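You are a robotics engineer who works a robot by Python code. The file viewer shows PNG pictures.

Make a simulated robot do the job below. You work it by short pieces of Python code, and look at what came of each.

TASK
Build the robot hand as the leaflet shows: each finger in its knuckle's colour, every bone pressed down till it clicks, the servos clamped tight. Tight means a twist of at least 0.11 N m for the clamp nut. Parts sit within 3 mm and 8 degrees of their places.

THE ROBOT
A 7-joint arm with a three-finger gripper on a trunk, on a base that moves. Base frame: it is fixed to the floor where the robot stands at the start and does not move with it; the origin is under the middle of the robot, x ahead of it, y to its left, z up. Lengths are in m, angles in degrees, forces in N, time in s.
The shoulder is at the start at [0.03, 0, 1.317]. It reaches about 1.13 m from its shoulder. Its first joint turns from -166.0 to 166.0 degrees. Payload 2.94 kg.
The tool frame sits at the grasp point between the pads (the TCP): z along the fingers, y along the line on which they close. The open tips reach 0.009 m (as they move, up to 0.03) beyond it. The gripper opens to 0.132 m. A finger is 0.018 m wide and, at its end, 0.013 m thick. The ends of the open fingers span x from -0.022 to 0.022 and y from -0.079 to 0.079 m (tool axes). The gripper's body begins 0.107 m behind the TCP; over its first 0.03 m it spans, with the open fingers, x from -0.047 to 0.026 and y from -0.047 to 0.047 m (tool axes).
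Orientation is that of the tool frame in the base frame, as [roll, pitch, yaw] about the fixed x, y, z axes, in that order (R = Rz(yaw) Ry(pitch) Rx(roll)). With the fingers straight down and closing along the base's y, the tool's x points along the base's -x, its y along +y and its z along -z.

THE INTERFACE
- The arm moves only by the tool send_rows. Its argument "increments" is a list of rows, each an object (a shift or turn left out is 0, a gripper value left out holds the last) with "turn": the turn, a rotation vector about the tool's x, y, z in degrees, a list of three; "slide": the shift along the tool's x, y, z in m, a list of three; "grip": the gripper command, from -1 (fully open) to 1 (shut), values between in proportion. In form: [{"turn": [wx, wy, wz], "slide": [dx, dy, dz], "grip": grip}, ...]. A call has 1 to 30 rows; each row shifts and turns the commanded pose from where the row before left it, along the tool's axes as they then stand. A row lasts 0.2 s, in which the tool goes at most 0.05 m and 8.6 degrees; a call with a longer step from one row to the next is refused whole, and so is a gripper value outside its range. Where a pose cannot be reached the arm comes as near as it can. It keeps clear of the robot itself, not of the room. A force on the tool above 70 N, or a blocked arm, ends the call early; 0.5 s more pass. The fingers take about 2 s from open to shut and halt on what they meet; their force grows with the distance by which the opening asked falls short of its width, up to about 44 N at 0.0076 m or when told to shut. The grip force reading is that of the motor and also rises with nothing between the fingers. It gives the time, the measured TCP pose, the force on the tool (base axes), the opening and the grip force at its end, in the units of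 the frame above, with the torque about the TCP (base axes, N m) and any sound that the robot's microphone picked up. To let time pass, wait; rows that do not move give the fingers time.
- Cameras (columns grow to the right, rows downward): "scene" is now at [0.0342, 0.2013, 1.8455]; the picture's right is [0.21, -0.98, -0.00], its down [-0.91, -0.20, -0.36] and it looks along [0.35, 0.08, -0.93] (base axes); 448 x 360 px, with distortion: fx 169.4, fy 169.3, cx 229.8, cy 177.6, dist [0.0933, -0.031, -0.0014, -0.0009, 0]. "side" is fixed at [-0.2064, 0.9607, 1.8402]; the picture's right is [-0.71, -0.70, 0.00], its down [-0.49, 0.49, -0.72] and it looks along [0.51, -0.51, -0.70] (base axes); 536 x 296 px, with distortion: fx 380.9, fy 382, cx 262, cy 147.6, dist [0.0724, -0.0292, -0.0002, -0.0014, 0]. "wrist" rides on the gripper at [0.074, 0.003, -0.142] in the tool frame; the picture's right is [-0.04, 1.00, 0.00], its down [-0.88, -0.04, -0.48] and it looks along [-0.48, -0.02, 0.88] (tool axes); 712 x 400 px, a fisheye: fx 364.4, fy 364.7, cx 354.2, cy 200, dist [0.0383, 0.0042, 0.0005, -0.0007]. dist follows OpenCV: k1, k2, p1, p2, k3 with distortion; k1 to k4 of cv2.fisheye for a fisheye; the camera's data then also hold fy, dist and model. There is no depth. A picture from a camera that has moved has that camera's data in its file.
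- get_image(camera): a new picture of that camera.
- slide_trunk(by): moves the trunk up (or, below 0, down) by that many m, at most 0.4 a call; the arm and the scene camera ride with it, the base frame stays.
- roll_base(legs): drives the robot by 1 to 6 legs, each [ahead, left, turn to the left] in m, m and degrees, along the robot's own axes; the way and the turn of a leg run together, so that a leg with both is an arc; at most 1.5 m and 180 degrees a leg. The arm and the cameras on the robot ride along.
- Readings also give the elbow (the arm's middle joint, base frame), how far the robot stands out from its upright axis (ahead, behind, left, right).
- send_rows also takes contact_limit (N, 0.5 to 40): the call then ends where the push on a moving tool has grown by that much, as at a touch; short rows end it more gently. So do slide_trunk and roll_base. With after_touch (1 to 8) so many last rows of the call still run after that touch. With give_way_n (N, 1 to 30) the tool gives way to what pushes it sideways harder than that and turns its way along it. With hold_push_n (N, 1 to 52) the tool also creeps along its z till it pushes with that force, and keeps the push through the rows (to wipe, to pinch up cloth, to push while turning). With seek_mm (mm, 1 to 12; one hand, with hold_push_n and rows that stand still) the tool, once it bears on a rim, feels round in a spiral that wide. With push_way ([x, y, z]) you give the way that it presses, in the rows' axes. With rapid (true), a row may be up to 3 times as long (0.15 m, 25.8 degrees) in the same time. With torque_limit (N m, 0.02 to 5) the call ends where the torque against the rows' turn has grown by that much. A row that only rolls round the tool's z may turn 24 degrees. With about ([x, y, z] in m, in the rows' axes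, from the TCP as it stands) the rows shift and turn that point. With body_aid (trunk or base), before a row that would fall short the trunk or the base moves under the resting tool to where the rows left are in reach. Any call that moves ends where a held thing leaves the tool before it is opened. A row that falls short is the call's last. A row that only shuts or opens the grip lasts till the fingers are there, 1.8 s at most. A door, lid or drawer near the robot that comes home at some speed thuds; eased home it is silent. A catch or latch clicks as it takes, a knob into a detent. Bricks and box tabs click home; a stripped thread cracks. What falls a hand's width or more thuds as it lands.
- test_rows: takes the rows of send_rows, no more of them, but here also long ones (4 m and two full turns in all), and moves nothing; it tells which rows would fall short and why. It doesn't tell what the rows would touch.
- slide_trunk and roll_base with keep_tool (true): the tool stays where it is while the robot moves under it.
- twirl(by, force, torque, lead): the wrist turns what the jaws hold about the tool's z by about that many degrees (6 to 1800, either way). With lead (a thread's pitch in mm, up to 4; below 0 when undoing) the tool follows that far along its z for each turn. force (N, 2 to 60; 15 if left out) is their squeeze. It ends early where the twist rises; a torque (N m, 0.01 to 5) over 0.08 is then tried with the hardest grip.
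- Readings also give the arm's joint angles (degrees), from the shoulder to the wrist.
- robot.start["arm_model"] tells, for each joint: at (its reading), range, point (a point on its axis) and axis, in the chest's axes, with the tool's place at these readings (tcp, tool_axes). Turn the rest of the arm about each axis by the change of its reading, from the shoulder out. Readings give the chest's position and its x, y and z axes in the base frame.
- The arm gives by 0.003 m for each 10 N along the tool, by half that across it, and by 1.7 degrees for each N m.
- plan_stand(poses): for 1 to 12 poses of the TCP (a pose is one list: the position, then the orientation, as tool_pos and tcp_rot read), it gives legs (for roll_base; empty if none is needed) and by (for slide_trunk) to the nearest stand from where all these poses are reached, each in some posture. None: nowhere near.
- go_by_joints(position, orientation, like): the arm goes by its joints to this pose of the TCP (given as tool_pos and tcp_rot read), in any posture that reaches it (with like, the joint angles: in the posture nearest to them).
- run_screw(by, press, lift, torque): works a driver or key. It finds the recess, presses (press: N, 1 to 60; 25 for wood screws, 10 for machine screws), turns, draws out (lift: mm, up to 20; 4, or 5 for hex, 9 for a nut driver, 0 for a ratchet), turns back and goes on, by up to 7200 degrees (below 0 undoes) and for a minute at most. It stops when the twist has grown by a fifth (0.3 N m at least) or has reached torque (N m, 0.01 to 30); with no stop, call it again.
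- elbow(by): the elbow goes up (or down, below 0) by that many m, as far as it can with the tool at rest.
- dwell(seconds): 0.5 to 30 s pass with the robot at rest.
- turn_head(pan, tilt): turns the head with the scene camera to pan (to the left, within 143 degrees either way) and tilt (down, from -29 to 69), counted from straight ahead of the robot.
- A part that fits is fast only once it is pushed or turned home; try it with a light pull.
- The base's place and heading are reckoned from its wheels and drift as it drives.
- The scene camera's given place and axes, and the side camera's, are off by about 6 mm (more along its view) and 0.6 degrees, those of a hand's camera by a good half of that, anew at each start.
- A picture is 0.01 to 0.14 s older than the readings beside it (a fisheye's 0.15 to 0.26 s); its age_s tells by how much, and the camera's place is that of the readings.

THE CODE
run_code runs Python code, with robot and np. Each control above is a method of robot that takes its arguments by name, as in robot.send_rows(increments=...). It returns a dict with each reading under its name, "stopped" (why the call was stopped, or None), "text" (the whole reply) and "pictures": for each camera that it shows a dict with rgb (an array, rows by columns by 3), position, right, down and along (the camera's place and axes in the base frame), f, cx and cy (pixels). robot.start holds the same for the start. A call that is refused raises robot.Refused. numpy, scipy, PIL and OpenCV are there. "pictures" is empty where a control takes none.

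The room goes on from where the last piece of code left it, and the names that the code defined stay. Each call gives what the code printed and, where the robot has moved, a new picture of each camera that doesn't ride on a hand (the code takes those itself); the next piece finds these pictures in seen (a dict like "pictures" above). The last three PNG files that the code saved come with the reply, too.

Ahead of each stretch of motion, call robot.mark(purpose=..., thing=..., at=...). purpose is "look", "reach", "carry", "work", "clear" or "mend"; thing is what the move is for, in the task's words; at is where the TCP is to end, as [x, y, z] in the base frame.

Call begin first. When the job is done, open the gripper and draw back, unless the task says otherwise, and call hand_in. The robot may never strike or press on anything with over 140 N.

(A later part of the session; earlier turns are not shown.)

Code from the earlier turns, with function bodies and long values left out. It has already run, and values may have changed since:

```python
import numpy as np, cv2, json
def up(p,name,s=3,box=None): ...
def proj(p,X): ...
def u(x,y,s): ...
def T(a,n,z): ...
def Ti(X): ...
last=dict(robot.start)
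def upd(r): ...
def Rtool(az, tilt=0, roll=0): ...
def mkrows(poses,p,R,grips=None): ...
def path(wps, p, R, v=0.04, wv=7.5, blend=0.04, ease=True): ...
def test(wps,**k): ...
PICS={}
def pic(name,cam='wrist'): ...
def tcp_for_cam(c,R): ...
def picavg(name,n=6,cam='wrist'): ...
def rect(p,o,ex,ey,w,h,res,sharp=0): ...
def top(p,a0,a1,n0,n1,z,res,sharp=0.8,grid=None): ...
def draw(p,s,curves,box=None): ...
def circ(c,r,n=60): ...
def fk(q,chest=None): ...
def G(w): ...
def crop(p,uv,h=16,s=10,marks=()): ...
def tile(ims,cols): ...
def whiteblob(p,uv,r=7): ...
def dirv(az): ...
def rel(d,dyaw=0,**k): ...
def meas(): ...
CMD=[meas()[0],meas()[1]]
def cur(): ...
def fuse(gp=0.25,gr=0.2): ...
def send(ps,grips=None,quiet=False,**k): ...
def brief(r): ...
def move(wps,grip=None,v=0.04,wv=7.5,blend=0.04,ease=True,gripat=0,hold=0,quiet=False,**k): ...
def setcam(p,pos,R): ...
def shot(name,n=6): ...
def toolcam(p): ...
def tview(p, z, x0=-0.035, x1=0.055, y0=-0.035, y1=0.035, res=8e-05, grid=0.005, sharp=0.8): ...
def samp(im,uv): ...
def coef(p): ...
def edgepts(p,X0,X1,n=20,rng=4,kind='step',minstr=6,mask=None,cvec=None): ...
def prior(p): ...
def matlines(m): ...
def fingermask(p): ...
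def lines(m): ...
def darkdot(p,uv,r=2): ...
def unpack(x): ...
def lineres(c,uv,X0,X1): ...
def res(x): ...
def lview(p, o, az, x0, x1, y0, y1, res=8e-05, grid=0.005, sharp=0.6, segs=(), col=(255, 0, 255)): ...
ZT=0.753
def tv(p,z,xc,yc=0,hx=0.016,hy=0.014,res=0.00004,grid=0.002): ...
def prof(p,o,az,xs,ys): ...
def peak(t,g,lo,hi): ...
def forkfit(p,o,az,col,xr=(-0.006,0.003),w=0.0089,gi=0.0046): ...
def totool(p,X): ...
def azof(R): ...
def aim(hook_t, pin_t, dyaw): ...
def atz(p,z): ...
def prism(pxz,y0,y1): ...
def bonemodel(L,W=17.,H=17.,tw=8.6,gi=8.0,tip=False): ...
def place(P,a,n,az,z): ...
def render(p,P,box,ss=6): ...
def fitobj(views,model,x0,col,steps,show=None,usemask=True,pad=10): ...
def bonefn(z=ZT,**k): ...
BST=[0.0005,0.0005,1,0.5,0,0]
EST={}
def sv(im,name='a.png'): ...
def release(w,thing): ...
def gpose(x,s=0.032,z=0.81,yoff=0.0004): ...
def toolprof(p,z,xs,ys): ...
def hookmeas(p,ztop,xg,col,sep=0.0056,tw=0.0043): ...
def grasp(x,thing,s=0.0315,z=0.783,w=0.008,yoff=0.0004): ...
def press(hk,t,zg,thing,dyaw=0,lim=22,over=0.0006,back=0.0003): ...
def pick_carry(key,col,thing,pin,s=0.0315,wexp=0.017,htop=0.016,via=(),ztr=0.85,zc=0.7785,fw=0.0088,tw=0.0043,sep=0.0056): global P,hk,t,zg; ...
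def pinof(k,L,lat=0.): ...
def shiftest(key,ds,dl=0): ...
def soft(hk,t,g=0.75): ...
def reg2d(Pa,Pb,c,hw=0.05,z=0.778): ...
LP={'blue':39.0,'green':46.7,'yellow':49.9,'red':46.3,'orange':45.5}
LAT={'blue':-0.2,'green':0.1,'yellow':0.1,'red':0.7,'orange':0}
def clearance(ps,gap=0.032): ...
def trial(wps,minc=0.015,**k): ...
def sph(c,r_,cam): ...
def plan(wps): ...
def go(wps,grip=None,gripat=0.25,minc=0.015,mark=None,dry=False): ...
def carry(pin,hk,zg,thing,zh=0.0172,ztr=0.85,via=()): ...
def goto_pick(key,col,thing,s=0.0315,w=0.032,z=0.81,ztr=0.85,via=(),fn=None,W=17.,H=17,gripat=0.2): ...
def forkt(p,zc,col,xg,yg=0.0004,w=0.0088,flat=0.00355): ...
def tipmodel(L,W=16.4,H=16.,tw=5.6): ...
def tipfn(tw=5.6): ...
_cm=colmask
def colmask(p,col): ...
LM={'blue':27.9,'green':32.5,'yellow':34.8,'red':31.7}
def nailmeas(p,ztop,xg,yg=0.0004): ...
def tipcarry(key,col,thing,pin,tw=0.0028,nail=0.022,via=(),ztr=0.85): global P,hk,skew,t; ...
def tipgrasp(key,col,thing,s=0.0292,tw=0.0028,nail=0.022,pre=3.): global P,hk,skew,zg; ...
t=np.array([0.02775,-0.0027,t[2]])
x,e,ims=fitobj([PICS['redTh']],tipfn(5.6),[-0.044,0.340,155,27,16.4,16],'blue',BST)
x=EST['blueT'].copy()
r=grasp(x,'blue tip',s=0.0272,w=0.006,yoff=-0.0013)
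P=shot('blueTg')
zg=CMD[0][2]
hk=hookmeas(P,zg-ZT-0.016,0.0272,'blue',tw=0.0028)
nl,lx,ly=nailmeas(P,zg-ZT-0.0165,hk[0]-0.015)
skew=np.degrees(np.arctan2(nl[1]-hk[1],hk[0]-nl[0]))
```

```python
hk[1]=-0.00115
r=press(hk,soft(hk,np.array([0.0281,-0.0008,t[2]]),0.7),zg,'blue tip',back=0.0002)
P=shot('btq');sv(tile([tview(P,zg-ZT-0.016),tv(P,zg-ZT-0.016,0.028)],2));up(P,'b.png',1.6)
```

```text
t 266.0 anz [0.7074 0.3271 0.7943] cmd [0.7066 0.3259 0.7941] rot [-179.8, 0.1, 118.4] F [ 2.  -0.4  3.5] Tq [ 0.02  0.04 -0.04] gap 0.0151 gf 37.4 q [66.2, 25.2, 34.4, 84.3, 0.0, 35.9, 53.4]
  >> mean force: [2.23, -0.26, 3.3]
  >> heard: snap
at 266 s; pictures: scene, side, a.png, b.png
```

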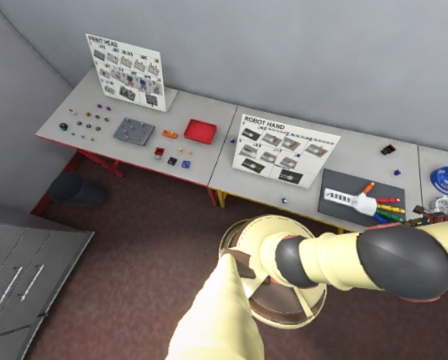

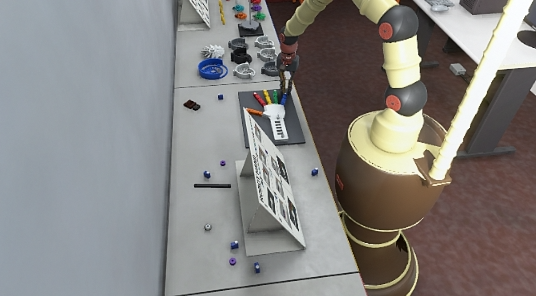

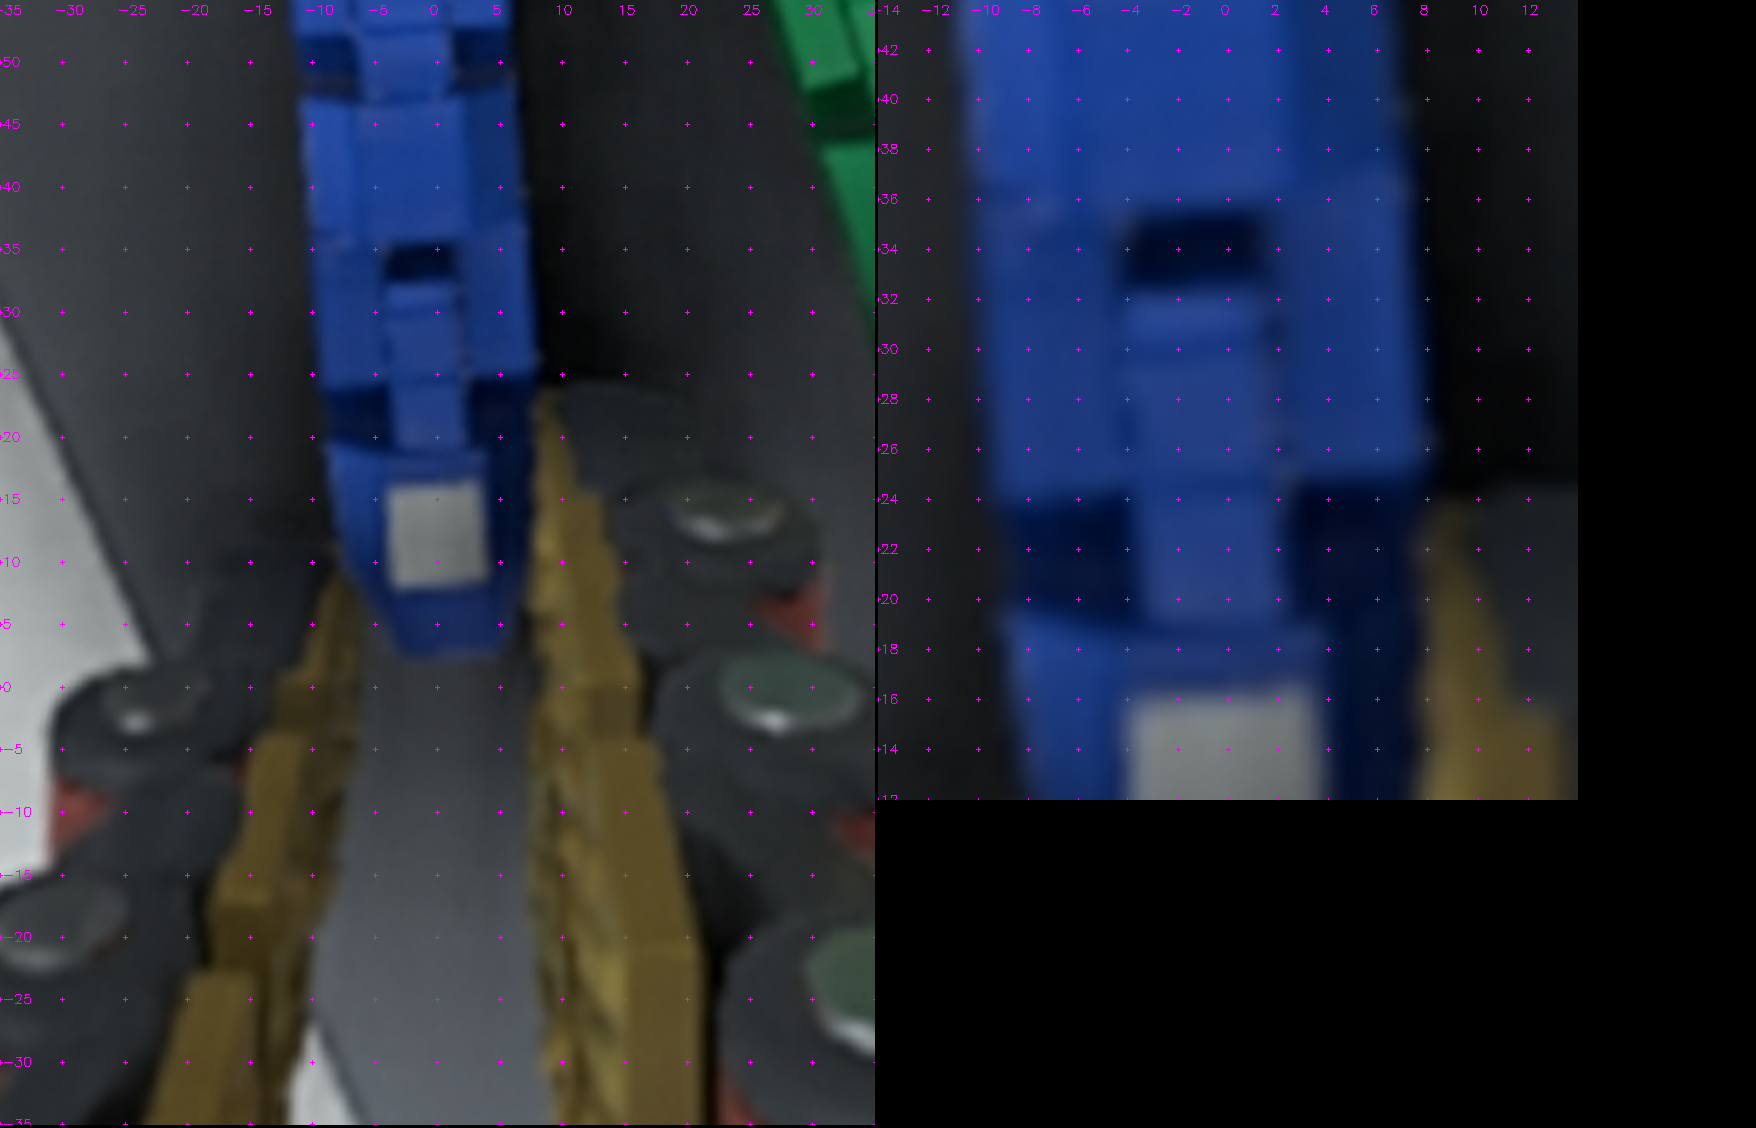

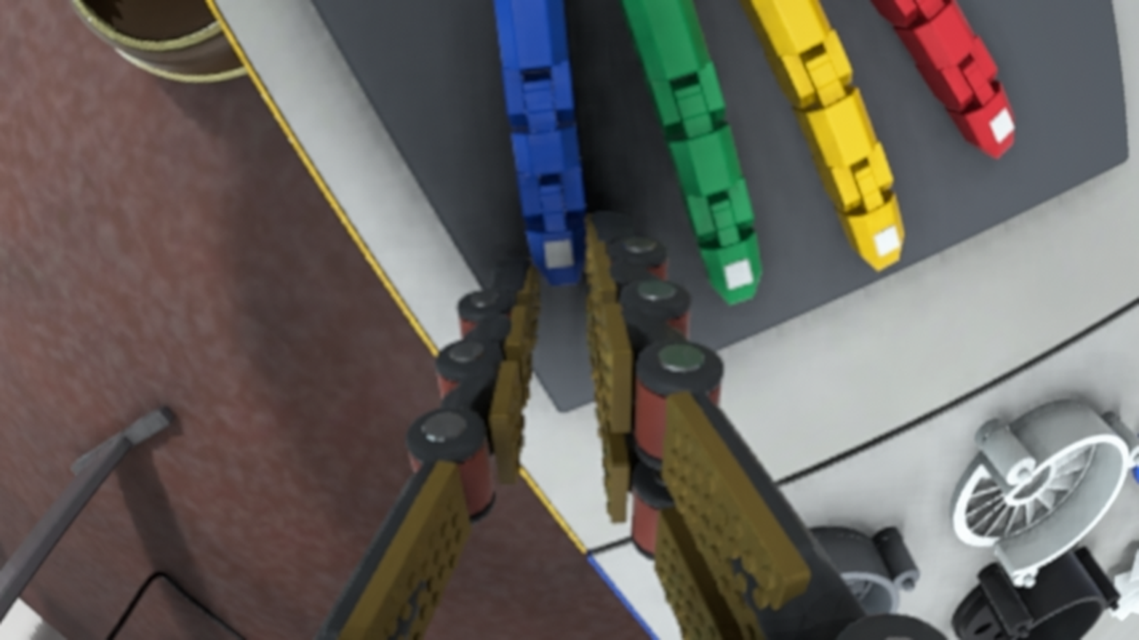

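```python
FILL=False
ims=[top(PICS[v],0.37,0.55,0.355,0.445,0.787,0.00016,grid=0.01) for v in('palm1','palm0','greenTh','greenTg')]
sv(tile(ims,1),'a.png')
for v in('palm1','palm0','greenTh','greenTg'): print(v,Ti(PICS[v]['position']))
ims=[crop(PICS['greenMh'],u(712,60,1.6),30,8),crop(PICS['b1t'],u(215,440,2.2),36,7),crop(PICS['redMh'],u(968,192,1.6),34,7),crop(PICS['gh'],u(190,72,2),34,7),crop(PICS['greenMh'],u(435,40,1.6),30,8),crop(PICS['redMh'],u(896,305,1.6),24,10),crop(PICS['greenTh'],u(75,490,1.6),24,10),crop(PICS['greenTh'],u(265,605,1.6),24,10)]
sv(tile(ims,4),'b.png')
```

```text
palm1 [0.5626 0.3438 1.0312]
palm0 [0.5622 0.344  1.1113]
greenTh [0.4935 0.6988 0.95  ]
greenTg [0.4939 0.7    0.9226]
at 266 s; pictures: a.png, b.png
```

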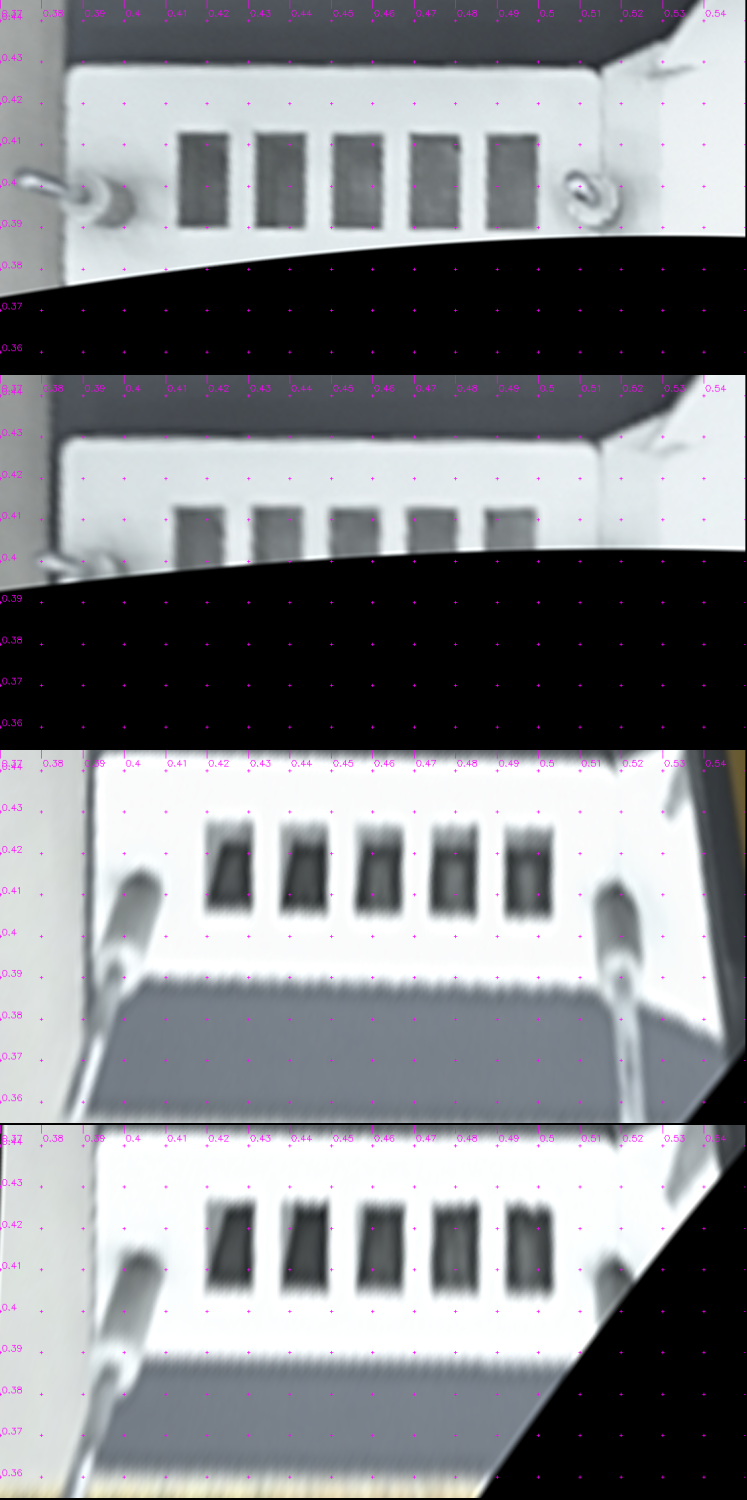

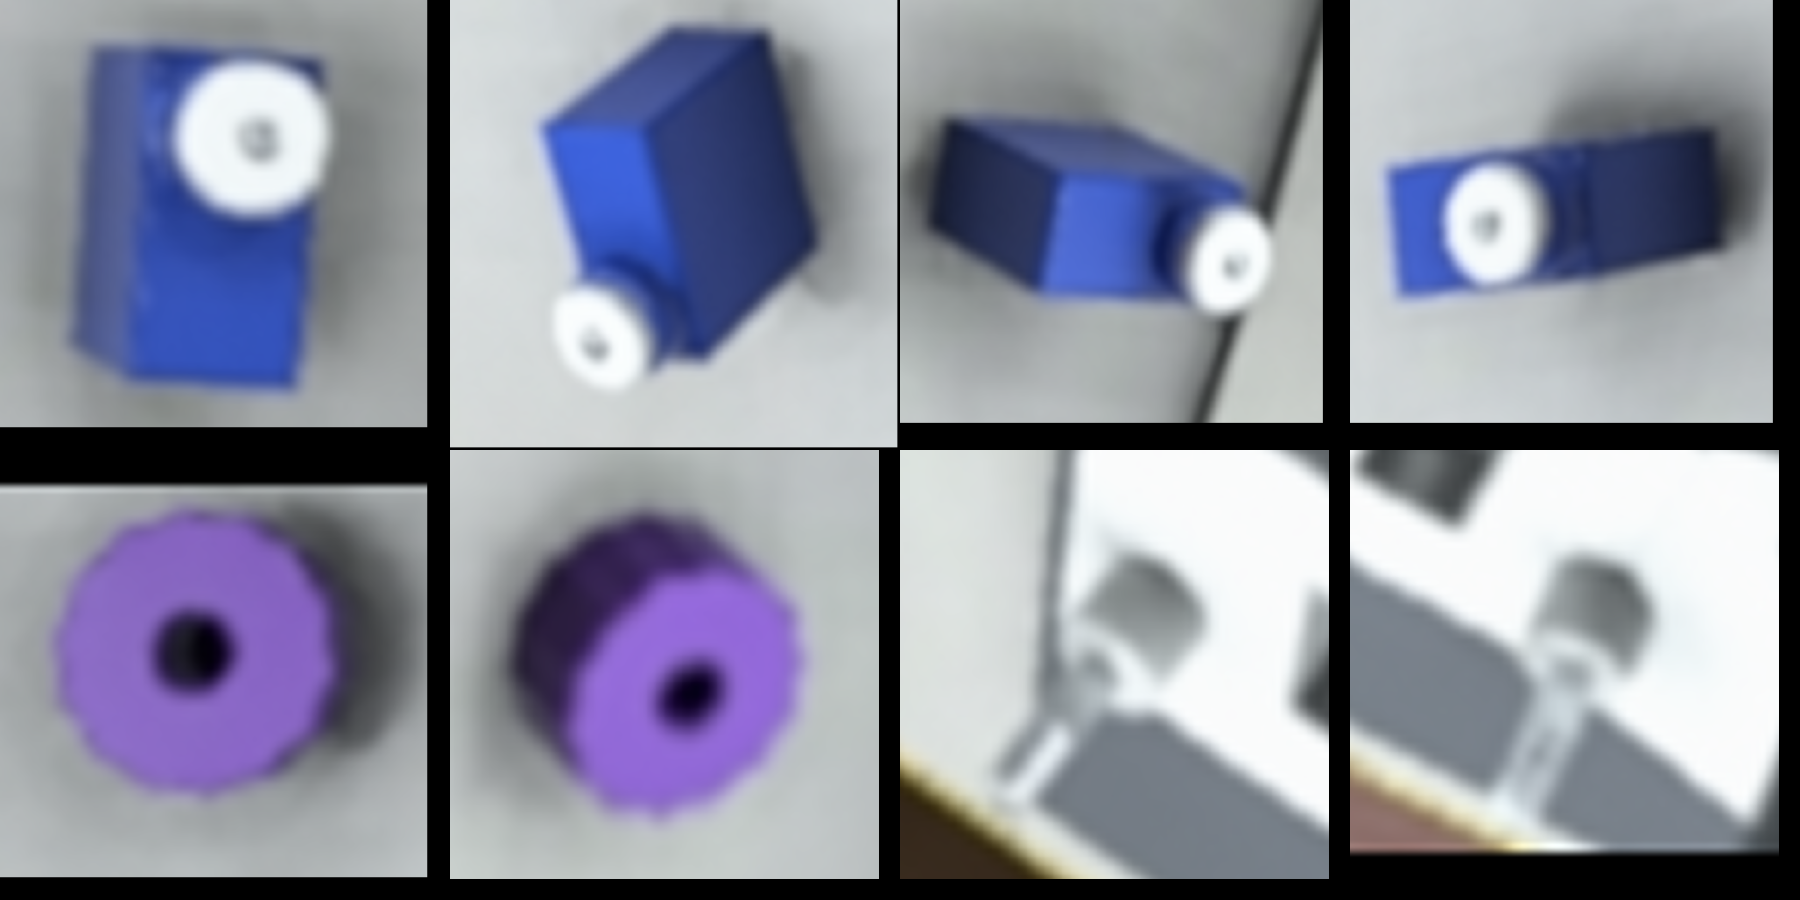

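```python
def cyl(cx,cy,r,z0,z1,n=20): return np.array([[cx+r*np.cos(t),cy+r*np.sin(t),z] for t in np.arange(n)*2*np.pi/n for z in(z0,z1)])
class Neg(np.ndarray): pass
def servomodel(L,W,H,hx=5.7,rt=5.6,rh=5.2,hz=29.):
    return [np.array([[x,y,z] for x in(-L/2,L/2) for y in(-W/2,W/2) for z in(0,H)])*1e-3,cyl(hx,0,rt,H,hz-2.5)*1e-3,cyl(hx,0,rh,hz-1.8,hz)*1e-3]
def servofn(z=ZT):
    def f(x):
        P_=place(servomodel(x[3],x[4],x[5]),x[0],x[1],x[2],z);P_[2]=P_[2].view(Neg);return P_
    return f
def render(p,P,box,ss=6):
    x0,y0,x1,y1=box;m=np.zeros(((y1-y0)*ss,(x1-x0)*ss),np.uint8)
    for q in P:
        uv=((proj(p,np.asarray(q))-[x0,y0]+.5)*ss-.5);h=cv2.convexHull(np.round(uv*16).astype(np.int32));cv2.fillConvexPoly(m,h,0 if isinstance(q,Neg) else 255,cv2.LINE_8,4)
    return m
_cm2=_cm
def colmask(p,col):
    if col=='servo':
        im=p['rgbf'];s=im.sum(2)+25;return np.clip(((im[...,2]-im[...,0])/s-0.025)/0.13,0,1).astype(np.float32)
    return _cm2(p,col)
allim=[]
x,e,ims=fitobj([PICS[v] for v in('b1h','b1h2','b1t','palm2')],servofn(),[0.7236,0.636,90,23,12,22],'servo',[0.0005,0.0005,1.5,0.4,0.4,0.4]);print('S1 (first frame)',x,e);allim+=ims;SD=x[3:]
SST=[0.0005,0.0005,1.5,0,0,0]
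for nm,vs,x0 in(('S1',['redTk'],[0.728,0.634,90]),('S2',['greenMh'],[0.24,0.712,227]),('S2',['yellowMh'],[0.24,0.712,227]),('S3',['redMh'],[-0.074,0.637,275]),('S4',['redMh'],[-0.163,0.575,190]),('S4',['side1'],[-0.163,0.575,190]),('S5',['side1'],[0.195,0.305,-40]),('S3',['side1'],[-0.074,0.637,275])):
    x,e,ims=fitobj([PICS[v] for v in vs],servofn(),np.r_[x0,23,12,22],'servo',SST,pad=8);print(nm,vs,x,round(e,3));allim+=ims
    if not(vs==['side1'] and nm in('S3','S4')): EST[nm]=x
sv(tile(allim,6))
```

```text
S1 (first frame) [ 0.7244  0.6357 90.7894 22.5702 11.1314 21.9566] 0.045776664217766105
S1 ['redTk'] [ 0.7297  0.6369 87.5824 23.     12.     22.    ] 0.059
S2 ['greenMh'] [  0.2396   0.7153 226.6633  23.      12.      22.    ] 0.06
S2 ['yellowMh'] [  0.2466   0.7113 225.0572  23.      12.      22.    ] 0.095
S3 ['redMh'] [ -0.0694   0.6327 275.6426  23.      12.      22.    ] 0.074
S4 ['redMh'] [ -0.1561   0.5717 193.4163  23.      12.      22.    ] 0.102
S4 ['side1'] [ -0.1594   0.5739 184.8214  23.      12.      22.    ] 0.054
S5 ['side1'] [  0.1996   0.3038 -50.2831  23.      12.      22.    ] 0.062
S3 ['side1'] [ -0.0718   0.6352 271.8617  23.      12.      22.    ] 0.049
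at 266 s; pictures: a.png
```

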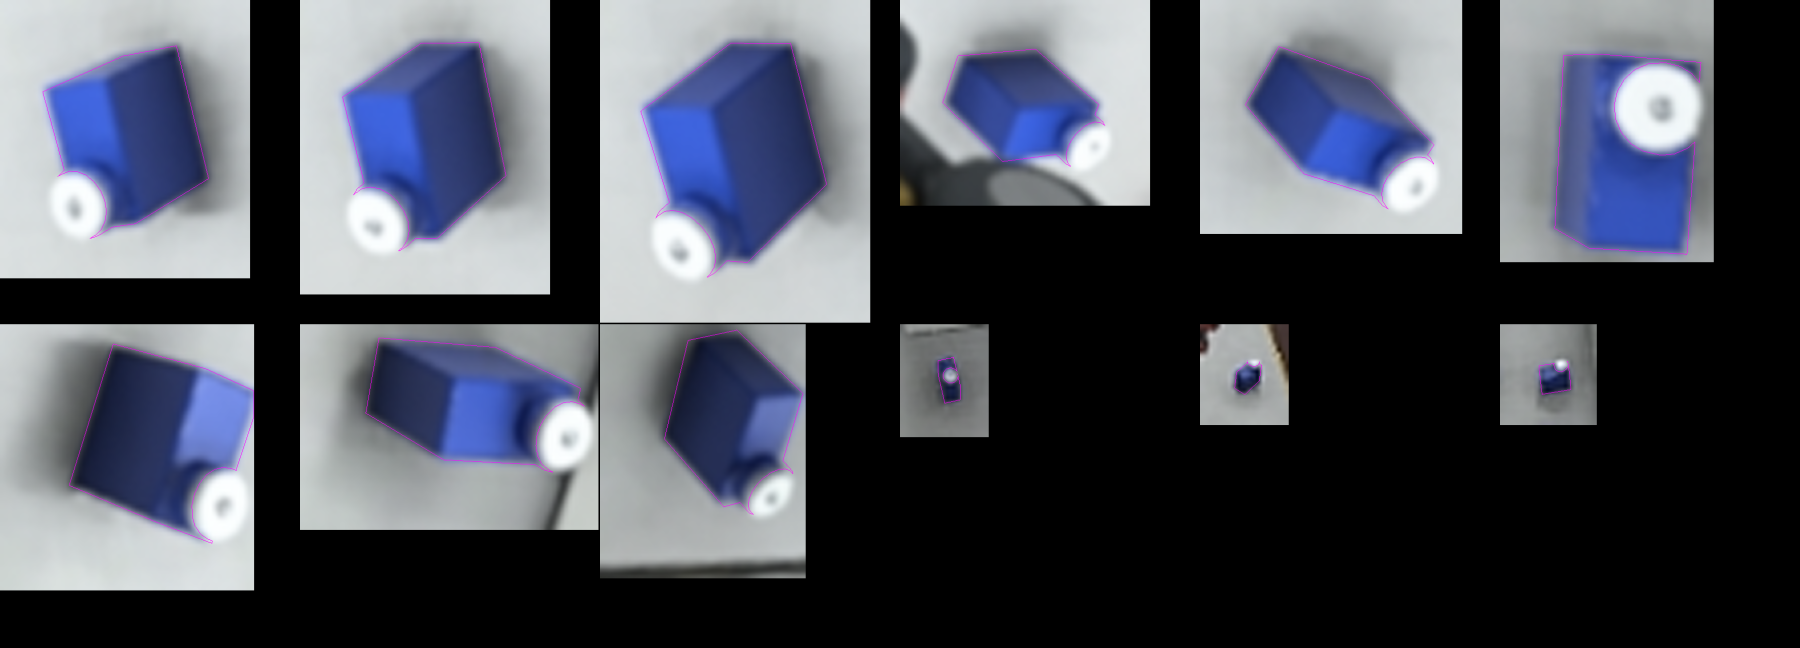

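```python
import inspect
ps=picavg('scene_a',4,'scene');pd=picavg('side_a',4,'side')
up(ps,'s1.png',3);up(pd,'s2.png',3)
```

```text
at 266 s; pictures: s1.png, s2.png
```

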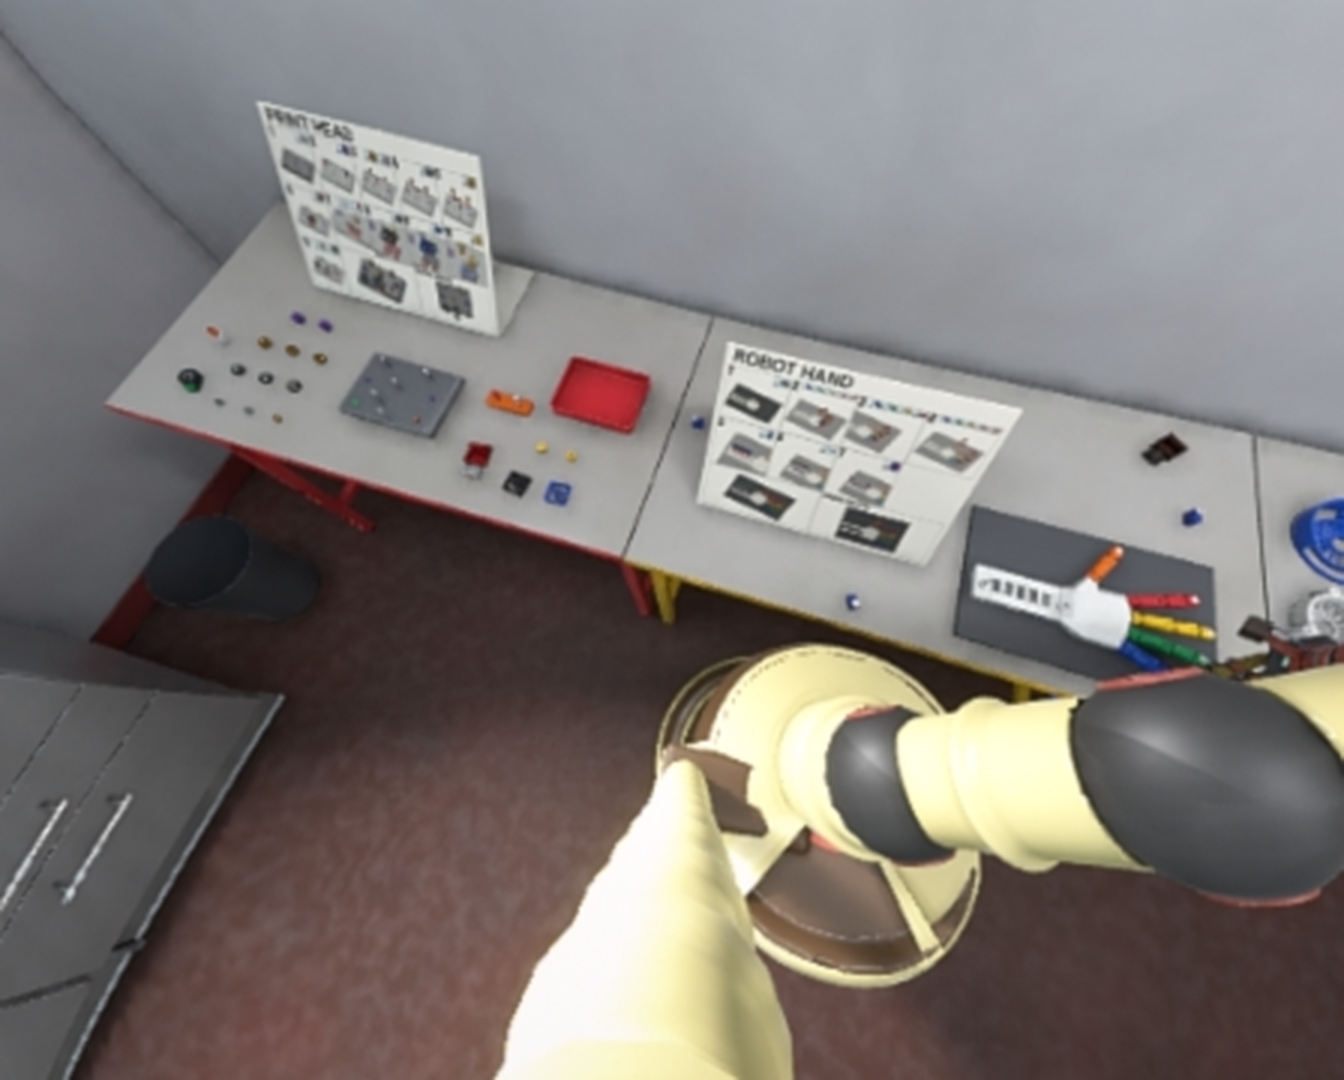

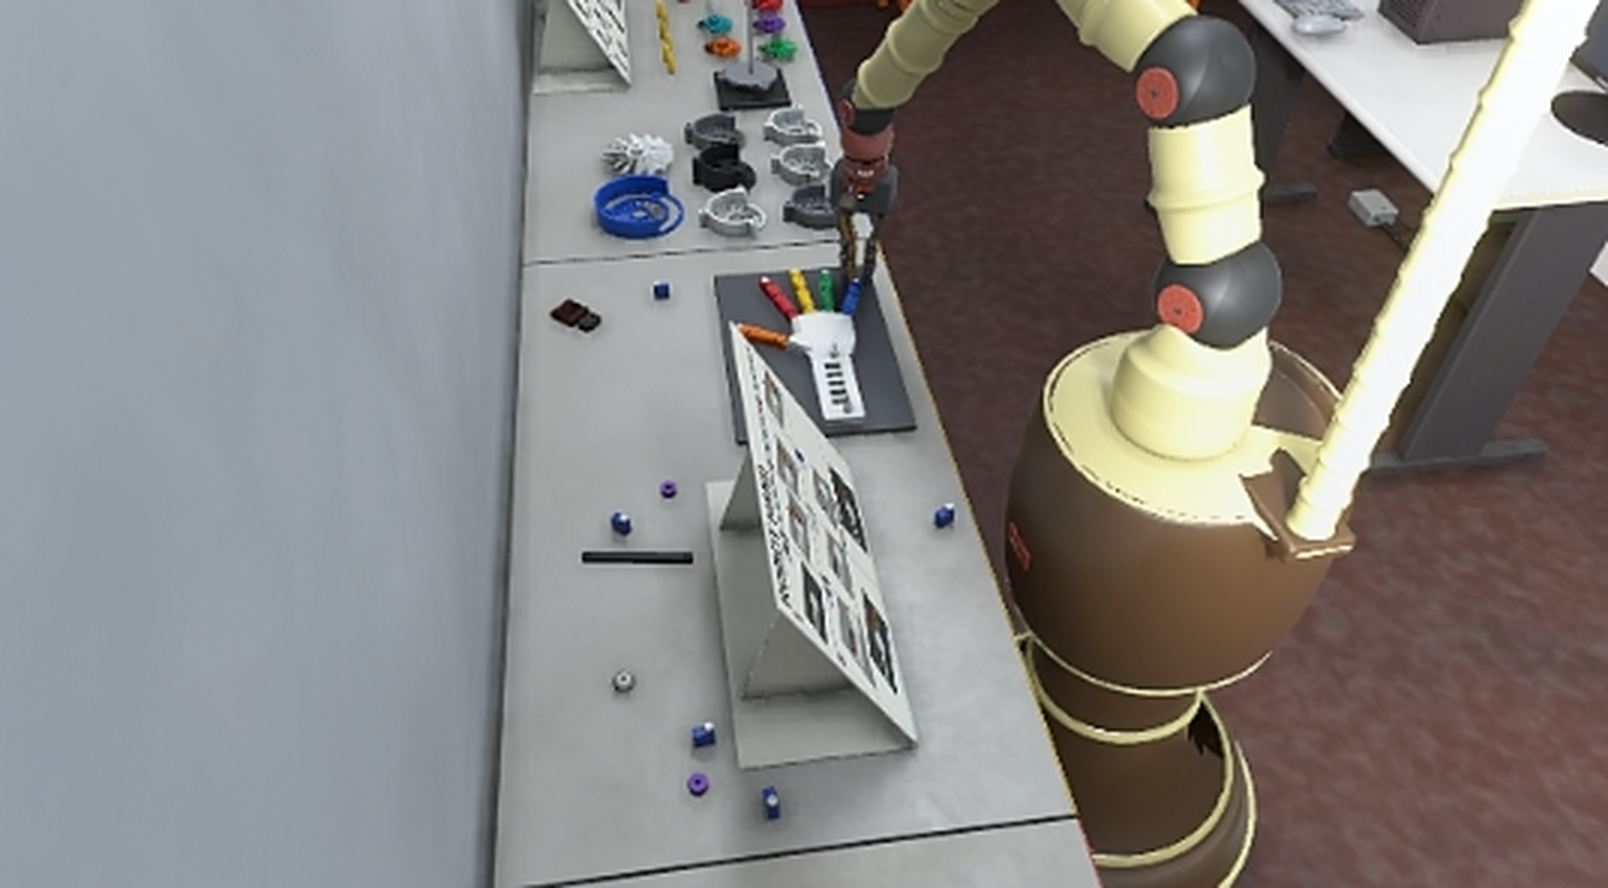

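```python
up(PICS['leaf1'],'s1.png',2.5)
up(PICS['palm1'],'s2.png',2.5)
up(PICS['palm0'],'s3.png',2.5)
print(last)
```

```text
{'stopped': None, 'text': "clock: 266.0\ntool_pos: [0.7616, -0.1655, 0.7943]\ntcp_rot: [-179.8, 0.1, 118.4]\ncontact_force: [1.4, -1.5, 3.5]\nmean force: [2.23, -0.26, 3.3]\ntorque: [0.04, 0.02, -0.04]\nfinger_gap: 0.0151\ngrasp_force: 37.4\njoint angles: [66.2, 25.2, 34.4, 84.3, 0.0, 35.9, 53.4]\nelbow: [0.4837, -0.1252, 1.3771]\njoints allow a turn about the tool's z of: [110.0, -220.0]\ntrunk travel left (down, up): [-0.159, 0.381]\nrobot x, y, heading: [0.1655, -0.1073, 57.9]\nstands out: [0.329, 0.299, 0.281, 0.604]\nchest position: [0.1665, -0.1064, 1.0929]\nchest axes: [[0.5319, 0.8468, -0.0022], [-0.8468, 0.5319, 0.0034], [0.0041, 0.0, 1.0]]\nhead pan, tilt: [12.3, 68.8]\nheard: snap", 'clock': 266.0, 'tool_pos': [0.7616, -0.1655, 0.7943], 'tcp_rot': [-179.8, 0.1, 118.4], 'contact_force': [1.4, -1.5, 3.5], 'torque': [0.04, 0.02, -0.04], 'finger_gap': 0.0151, 'grasp_force': 37.4, 'joint angles': [66.2, 25.2, 34.4, 84.3, 0.0, 35.9, 53.4], 'elbow': [0.4837, -0.1252, 1.3771], 'trunk travel left (down, up)': [-0.159, 0.381], 'robot x, y, heading': [0.1655, -0.1073, 57.9], 'stands out': [0.329, 0.299, 0.281, 0.604], 'chest position': [0.1665, -0.1064, 1.0929], 'chest axes': [[0.5319, 0.8468, -0.0022], [-0.8468, 0.5319, 0.0034], [0.0041, 0.0, 1.0]], 'head pan, tilt': [12.3, 68.8], 'pictures': {'scene': {'position': array([0.0342, 0.2013, 1.8455]), 'right': array([ 0.2134, -0.977 , -0.0014]), 'down': array([-0.912 , -0.1986, -0.3588]), 'along': array([ 0.3503,  0.0778, -0.9334]), 'f': 169.4, 'cx': 229.8, 'cy': 177.6, 'fy': 169.3, 'dist': array([ 0.0933, -0.031 , -0.0014, -0.0009,  0.    ]), 'model': 'radial', 'age_s': 0.124, 'rgb': array([[[163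, 169, 175],
        [162, 167, 174],
        [162, 168, 174],
        ...,
        [124, 124, 130],
        [122, 123, 129],
        [122, 124, 129]],

       [[161, 166, 173],
        [162, 167, 174],
        [162, 167, 173],
        ...,
        [124, 124, 129],
        [124, 124, 129],
        [124, 125, 130]],

       [[162, 167, 174],
        [162, 167, 174],
        [162, 167, 173],
        ...,
        [122, 122, 126],
        [123, 123, 127],
        [123, 122, 127]],

       ...,

       [[ 92,  91,  95],
        [ 93,  92,  95],
        [ 92,  92,  94],
        ...,
        [ 95,  71,  66],
        [ 95,  69,  64],
        [ 94,  68,  63]],

       [[ 93,  91,  95],
        [ 93,  92,  96],
        [ 93,  92,  94],
        ...,
        [ 92,  67,  63],
        [ 91,  65,  61],
        [ 90,  64,  60]],

       [[ 93,  92,  96],
        [ 94,  92,  96],
        [ 93,  91,  95],
        ...,
        [ 88,  63,  59],
        [ 88,  62,  58],
        [ 88,  61,  58]]], shape=(360, 448, 3), dtype=uint8)}, 'wrist': {'position': array([ 0.4223, -0.2007,  1.2366]), 'right': array([0.0442, 0.9991, 0.002 ]), 'down': array([ 0.8796, -0.0398,  0.4741]), 'along': array([ 0.4737, -0.0192, -0.8804]), 'f': 364.4, 'cx': 354.2, 'cy': 200.0, 'fy': 364.7, 'dist': array([ 0.0383,  0.0042,  0.0005, -0.0007]), 'model': 'fisheye', 'age_s': 0.247, 'rgb': array([[[ 93,  71,  67],
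        [ 91,  68,  65],
        [ 86,  65,  62],
        ...,
        [220, 224, 223],
        [220, 224, 223],
        [221, 223, 223]],

       [[ 89,  68,  63],
        [ 86,  66,  62],
        [ 81,  61,  59],
        ...,
        [218, 222, 220],
        [221, 225, 224],
        [221, 225, 223]],

       [[ 82,  63,  59],
        [ 80,  62,  58],
        [ 75,  57,  54],
        ...,
        [213, 218, 215],
        [216, 221, 219],
        [220, 225, 223]],

       ...,

       [[ 64,  57,  55],
        [ 62,  56,  54],
        [ 64,  57,  56],
        ...,
        [196, 207, 216],
        [196, 207, 216],
        [196, 207, 217]],

       [[ 68,  62,  58],
        [ 66,  60,  57],
        [ 65,  58,  56],
        ...,
        [197, 208, 217],
        [196, 208, 216],
        [197, 208, 217]],

       [[ 70,  63,  59],
        [ 70,  64,  59],
        [ 66,  60,  57],
        ...,
        [196, 208, 217],
        [197, 208, 217],
        [196, 207, 216]]], shape=(400, 712, 3), dtype=uint8)}, 'side': {'position': array([-0.2064,  0.9607,  1.8402]), 'right': array([-0.7107, -0.7035,  0.    ]), 'down': array([-0.489 ,  0.494 , -0.7189]), 'along': array([ 0.5057, -0.5109, -0.6952]), 'f': 380.9, 'cx': 262.0, 'cy': 147.6, 'fy': 382.0, 'dist': array([ 0.0724, -0.0292, -0.0002, -0.0014,  0.    ]), 'model': 'radial', 'age_s': 0.115, 'rgb': array([[[154, 164, 174],
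        [154, 164, 173],
        [154, 165, 173],
        ...,
        [ 72,  76,  93],
        [ 71,  75,  93],
        [ 71,  76,  93]],

       [[153, 163, 173],
        [154, 163, 172],
        [155, 165, 173],
        ...,
        [ 73,  76,  94],
        [ 71,  75,  93],
        [ 73,  78,  94]],

       [[155, 165, 174],
        [155, 164, 173],
        [156, 166, 173],
        ...,
        [ 73,  76,  94],
        [ 73,  76,  94],
        [ 73,  77,  94]],

       ...,

       [[147, 156, 164],
        [147, 157, 164],
        [148, 158, 166],
        ...,
        [110,  85,  80],
        [109,  83,  80],
        [111,  84,  82]],

       [[146, 156, 164],
        [147, 157, 165],
        [147, 157, 165],
        ...,
        [109,  83,  78],
        [110,  82,  78],
        [112,  84,  81]],

       [[147, 157, 166],
        [147, 157, 165],
        [147, 156, 164],
        ...,
        [110,  82,  76],
        [111,  82,  76],
        [111,  82,  77]]], shape=(296, 536, 3), dtype=uint8)}}, 'arm_model': {'at': [23.87, 11.09, 31.47, 100.76, 0.11, 36.52, -23.96], 'range': [[-164.0, 164.0], [-84.0, 118.0], [-26.0, 95.0], [2.0, 147.0], [-164.0, 164.0], [-115.0, 115.0], [-172.0, 172.0]], 'point': [[0.0254, 0.0007, -0.1768], [0.0247, 0.0008, 0.0012], [0.0631, -0.0165, 0.2208], [0.2289, -0.09, 0.3581], [0.3319, -0.1355, 0.2774], [0.4861, -0.2035, 0.0529], [0.4866, -0.2035, -0.0171]], 'axis': [[0.004, -0.0006, -1.0], [0.4047, 0.9145, 0.0011], [0.4047, 0.9145, 0.0011], [0.4047, 0.9145, 0.0011], [0.5494, -0.2421, -0.7997], [0.406, 0.9139, 0.0022], [0.007, -0.0007, -1.0]], 'slides': [False, False, False, False, False, False, False], 'tcp': [0.488, -0.2036, -0.2151], 'tool_axes': [[-1.0, 0.0, -0.007], [0.0, 1.0, -0.0007], [0.007, -0.0007, -1.0]]}, "joints allow a turn about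 the tool's z of": [110.0, -220.0], 'stopped in row 8': "the force on the tool changed by as much as was asked; the commanded pose now lies on the row's line, as far along as the tool got", 'mean force': [2.23, -0.26, 3.3], 'stopped in row 7': "the force on the tool changed by as much as was asked; the commanded pose now lies on the row's line, as far along as the tool got", 'heard': 'snap', 'out of reach, approached as far as the arm can': "row 3 (row 3: the arm can't take that pose from this posture; short by 0.02 m and 1.0 degrees)"}
at 266 s; pictures: s1.png, s2.png, s3.png
```

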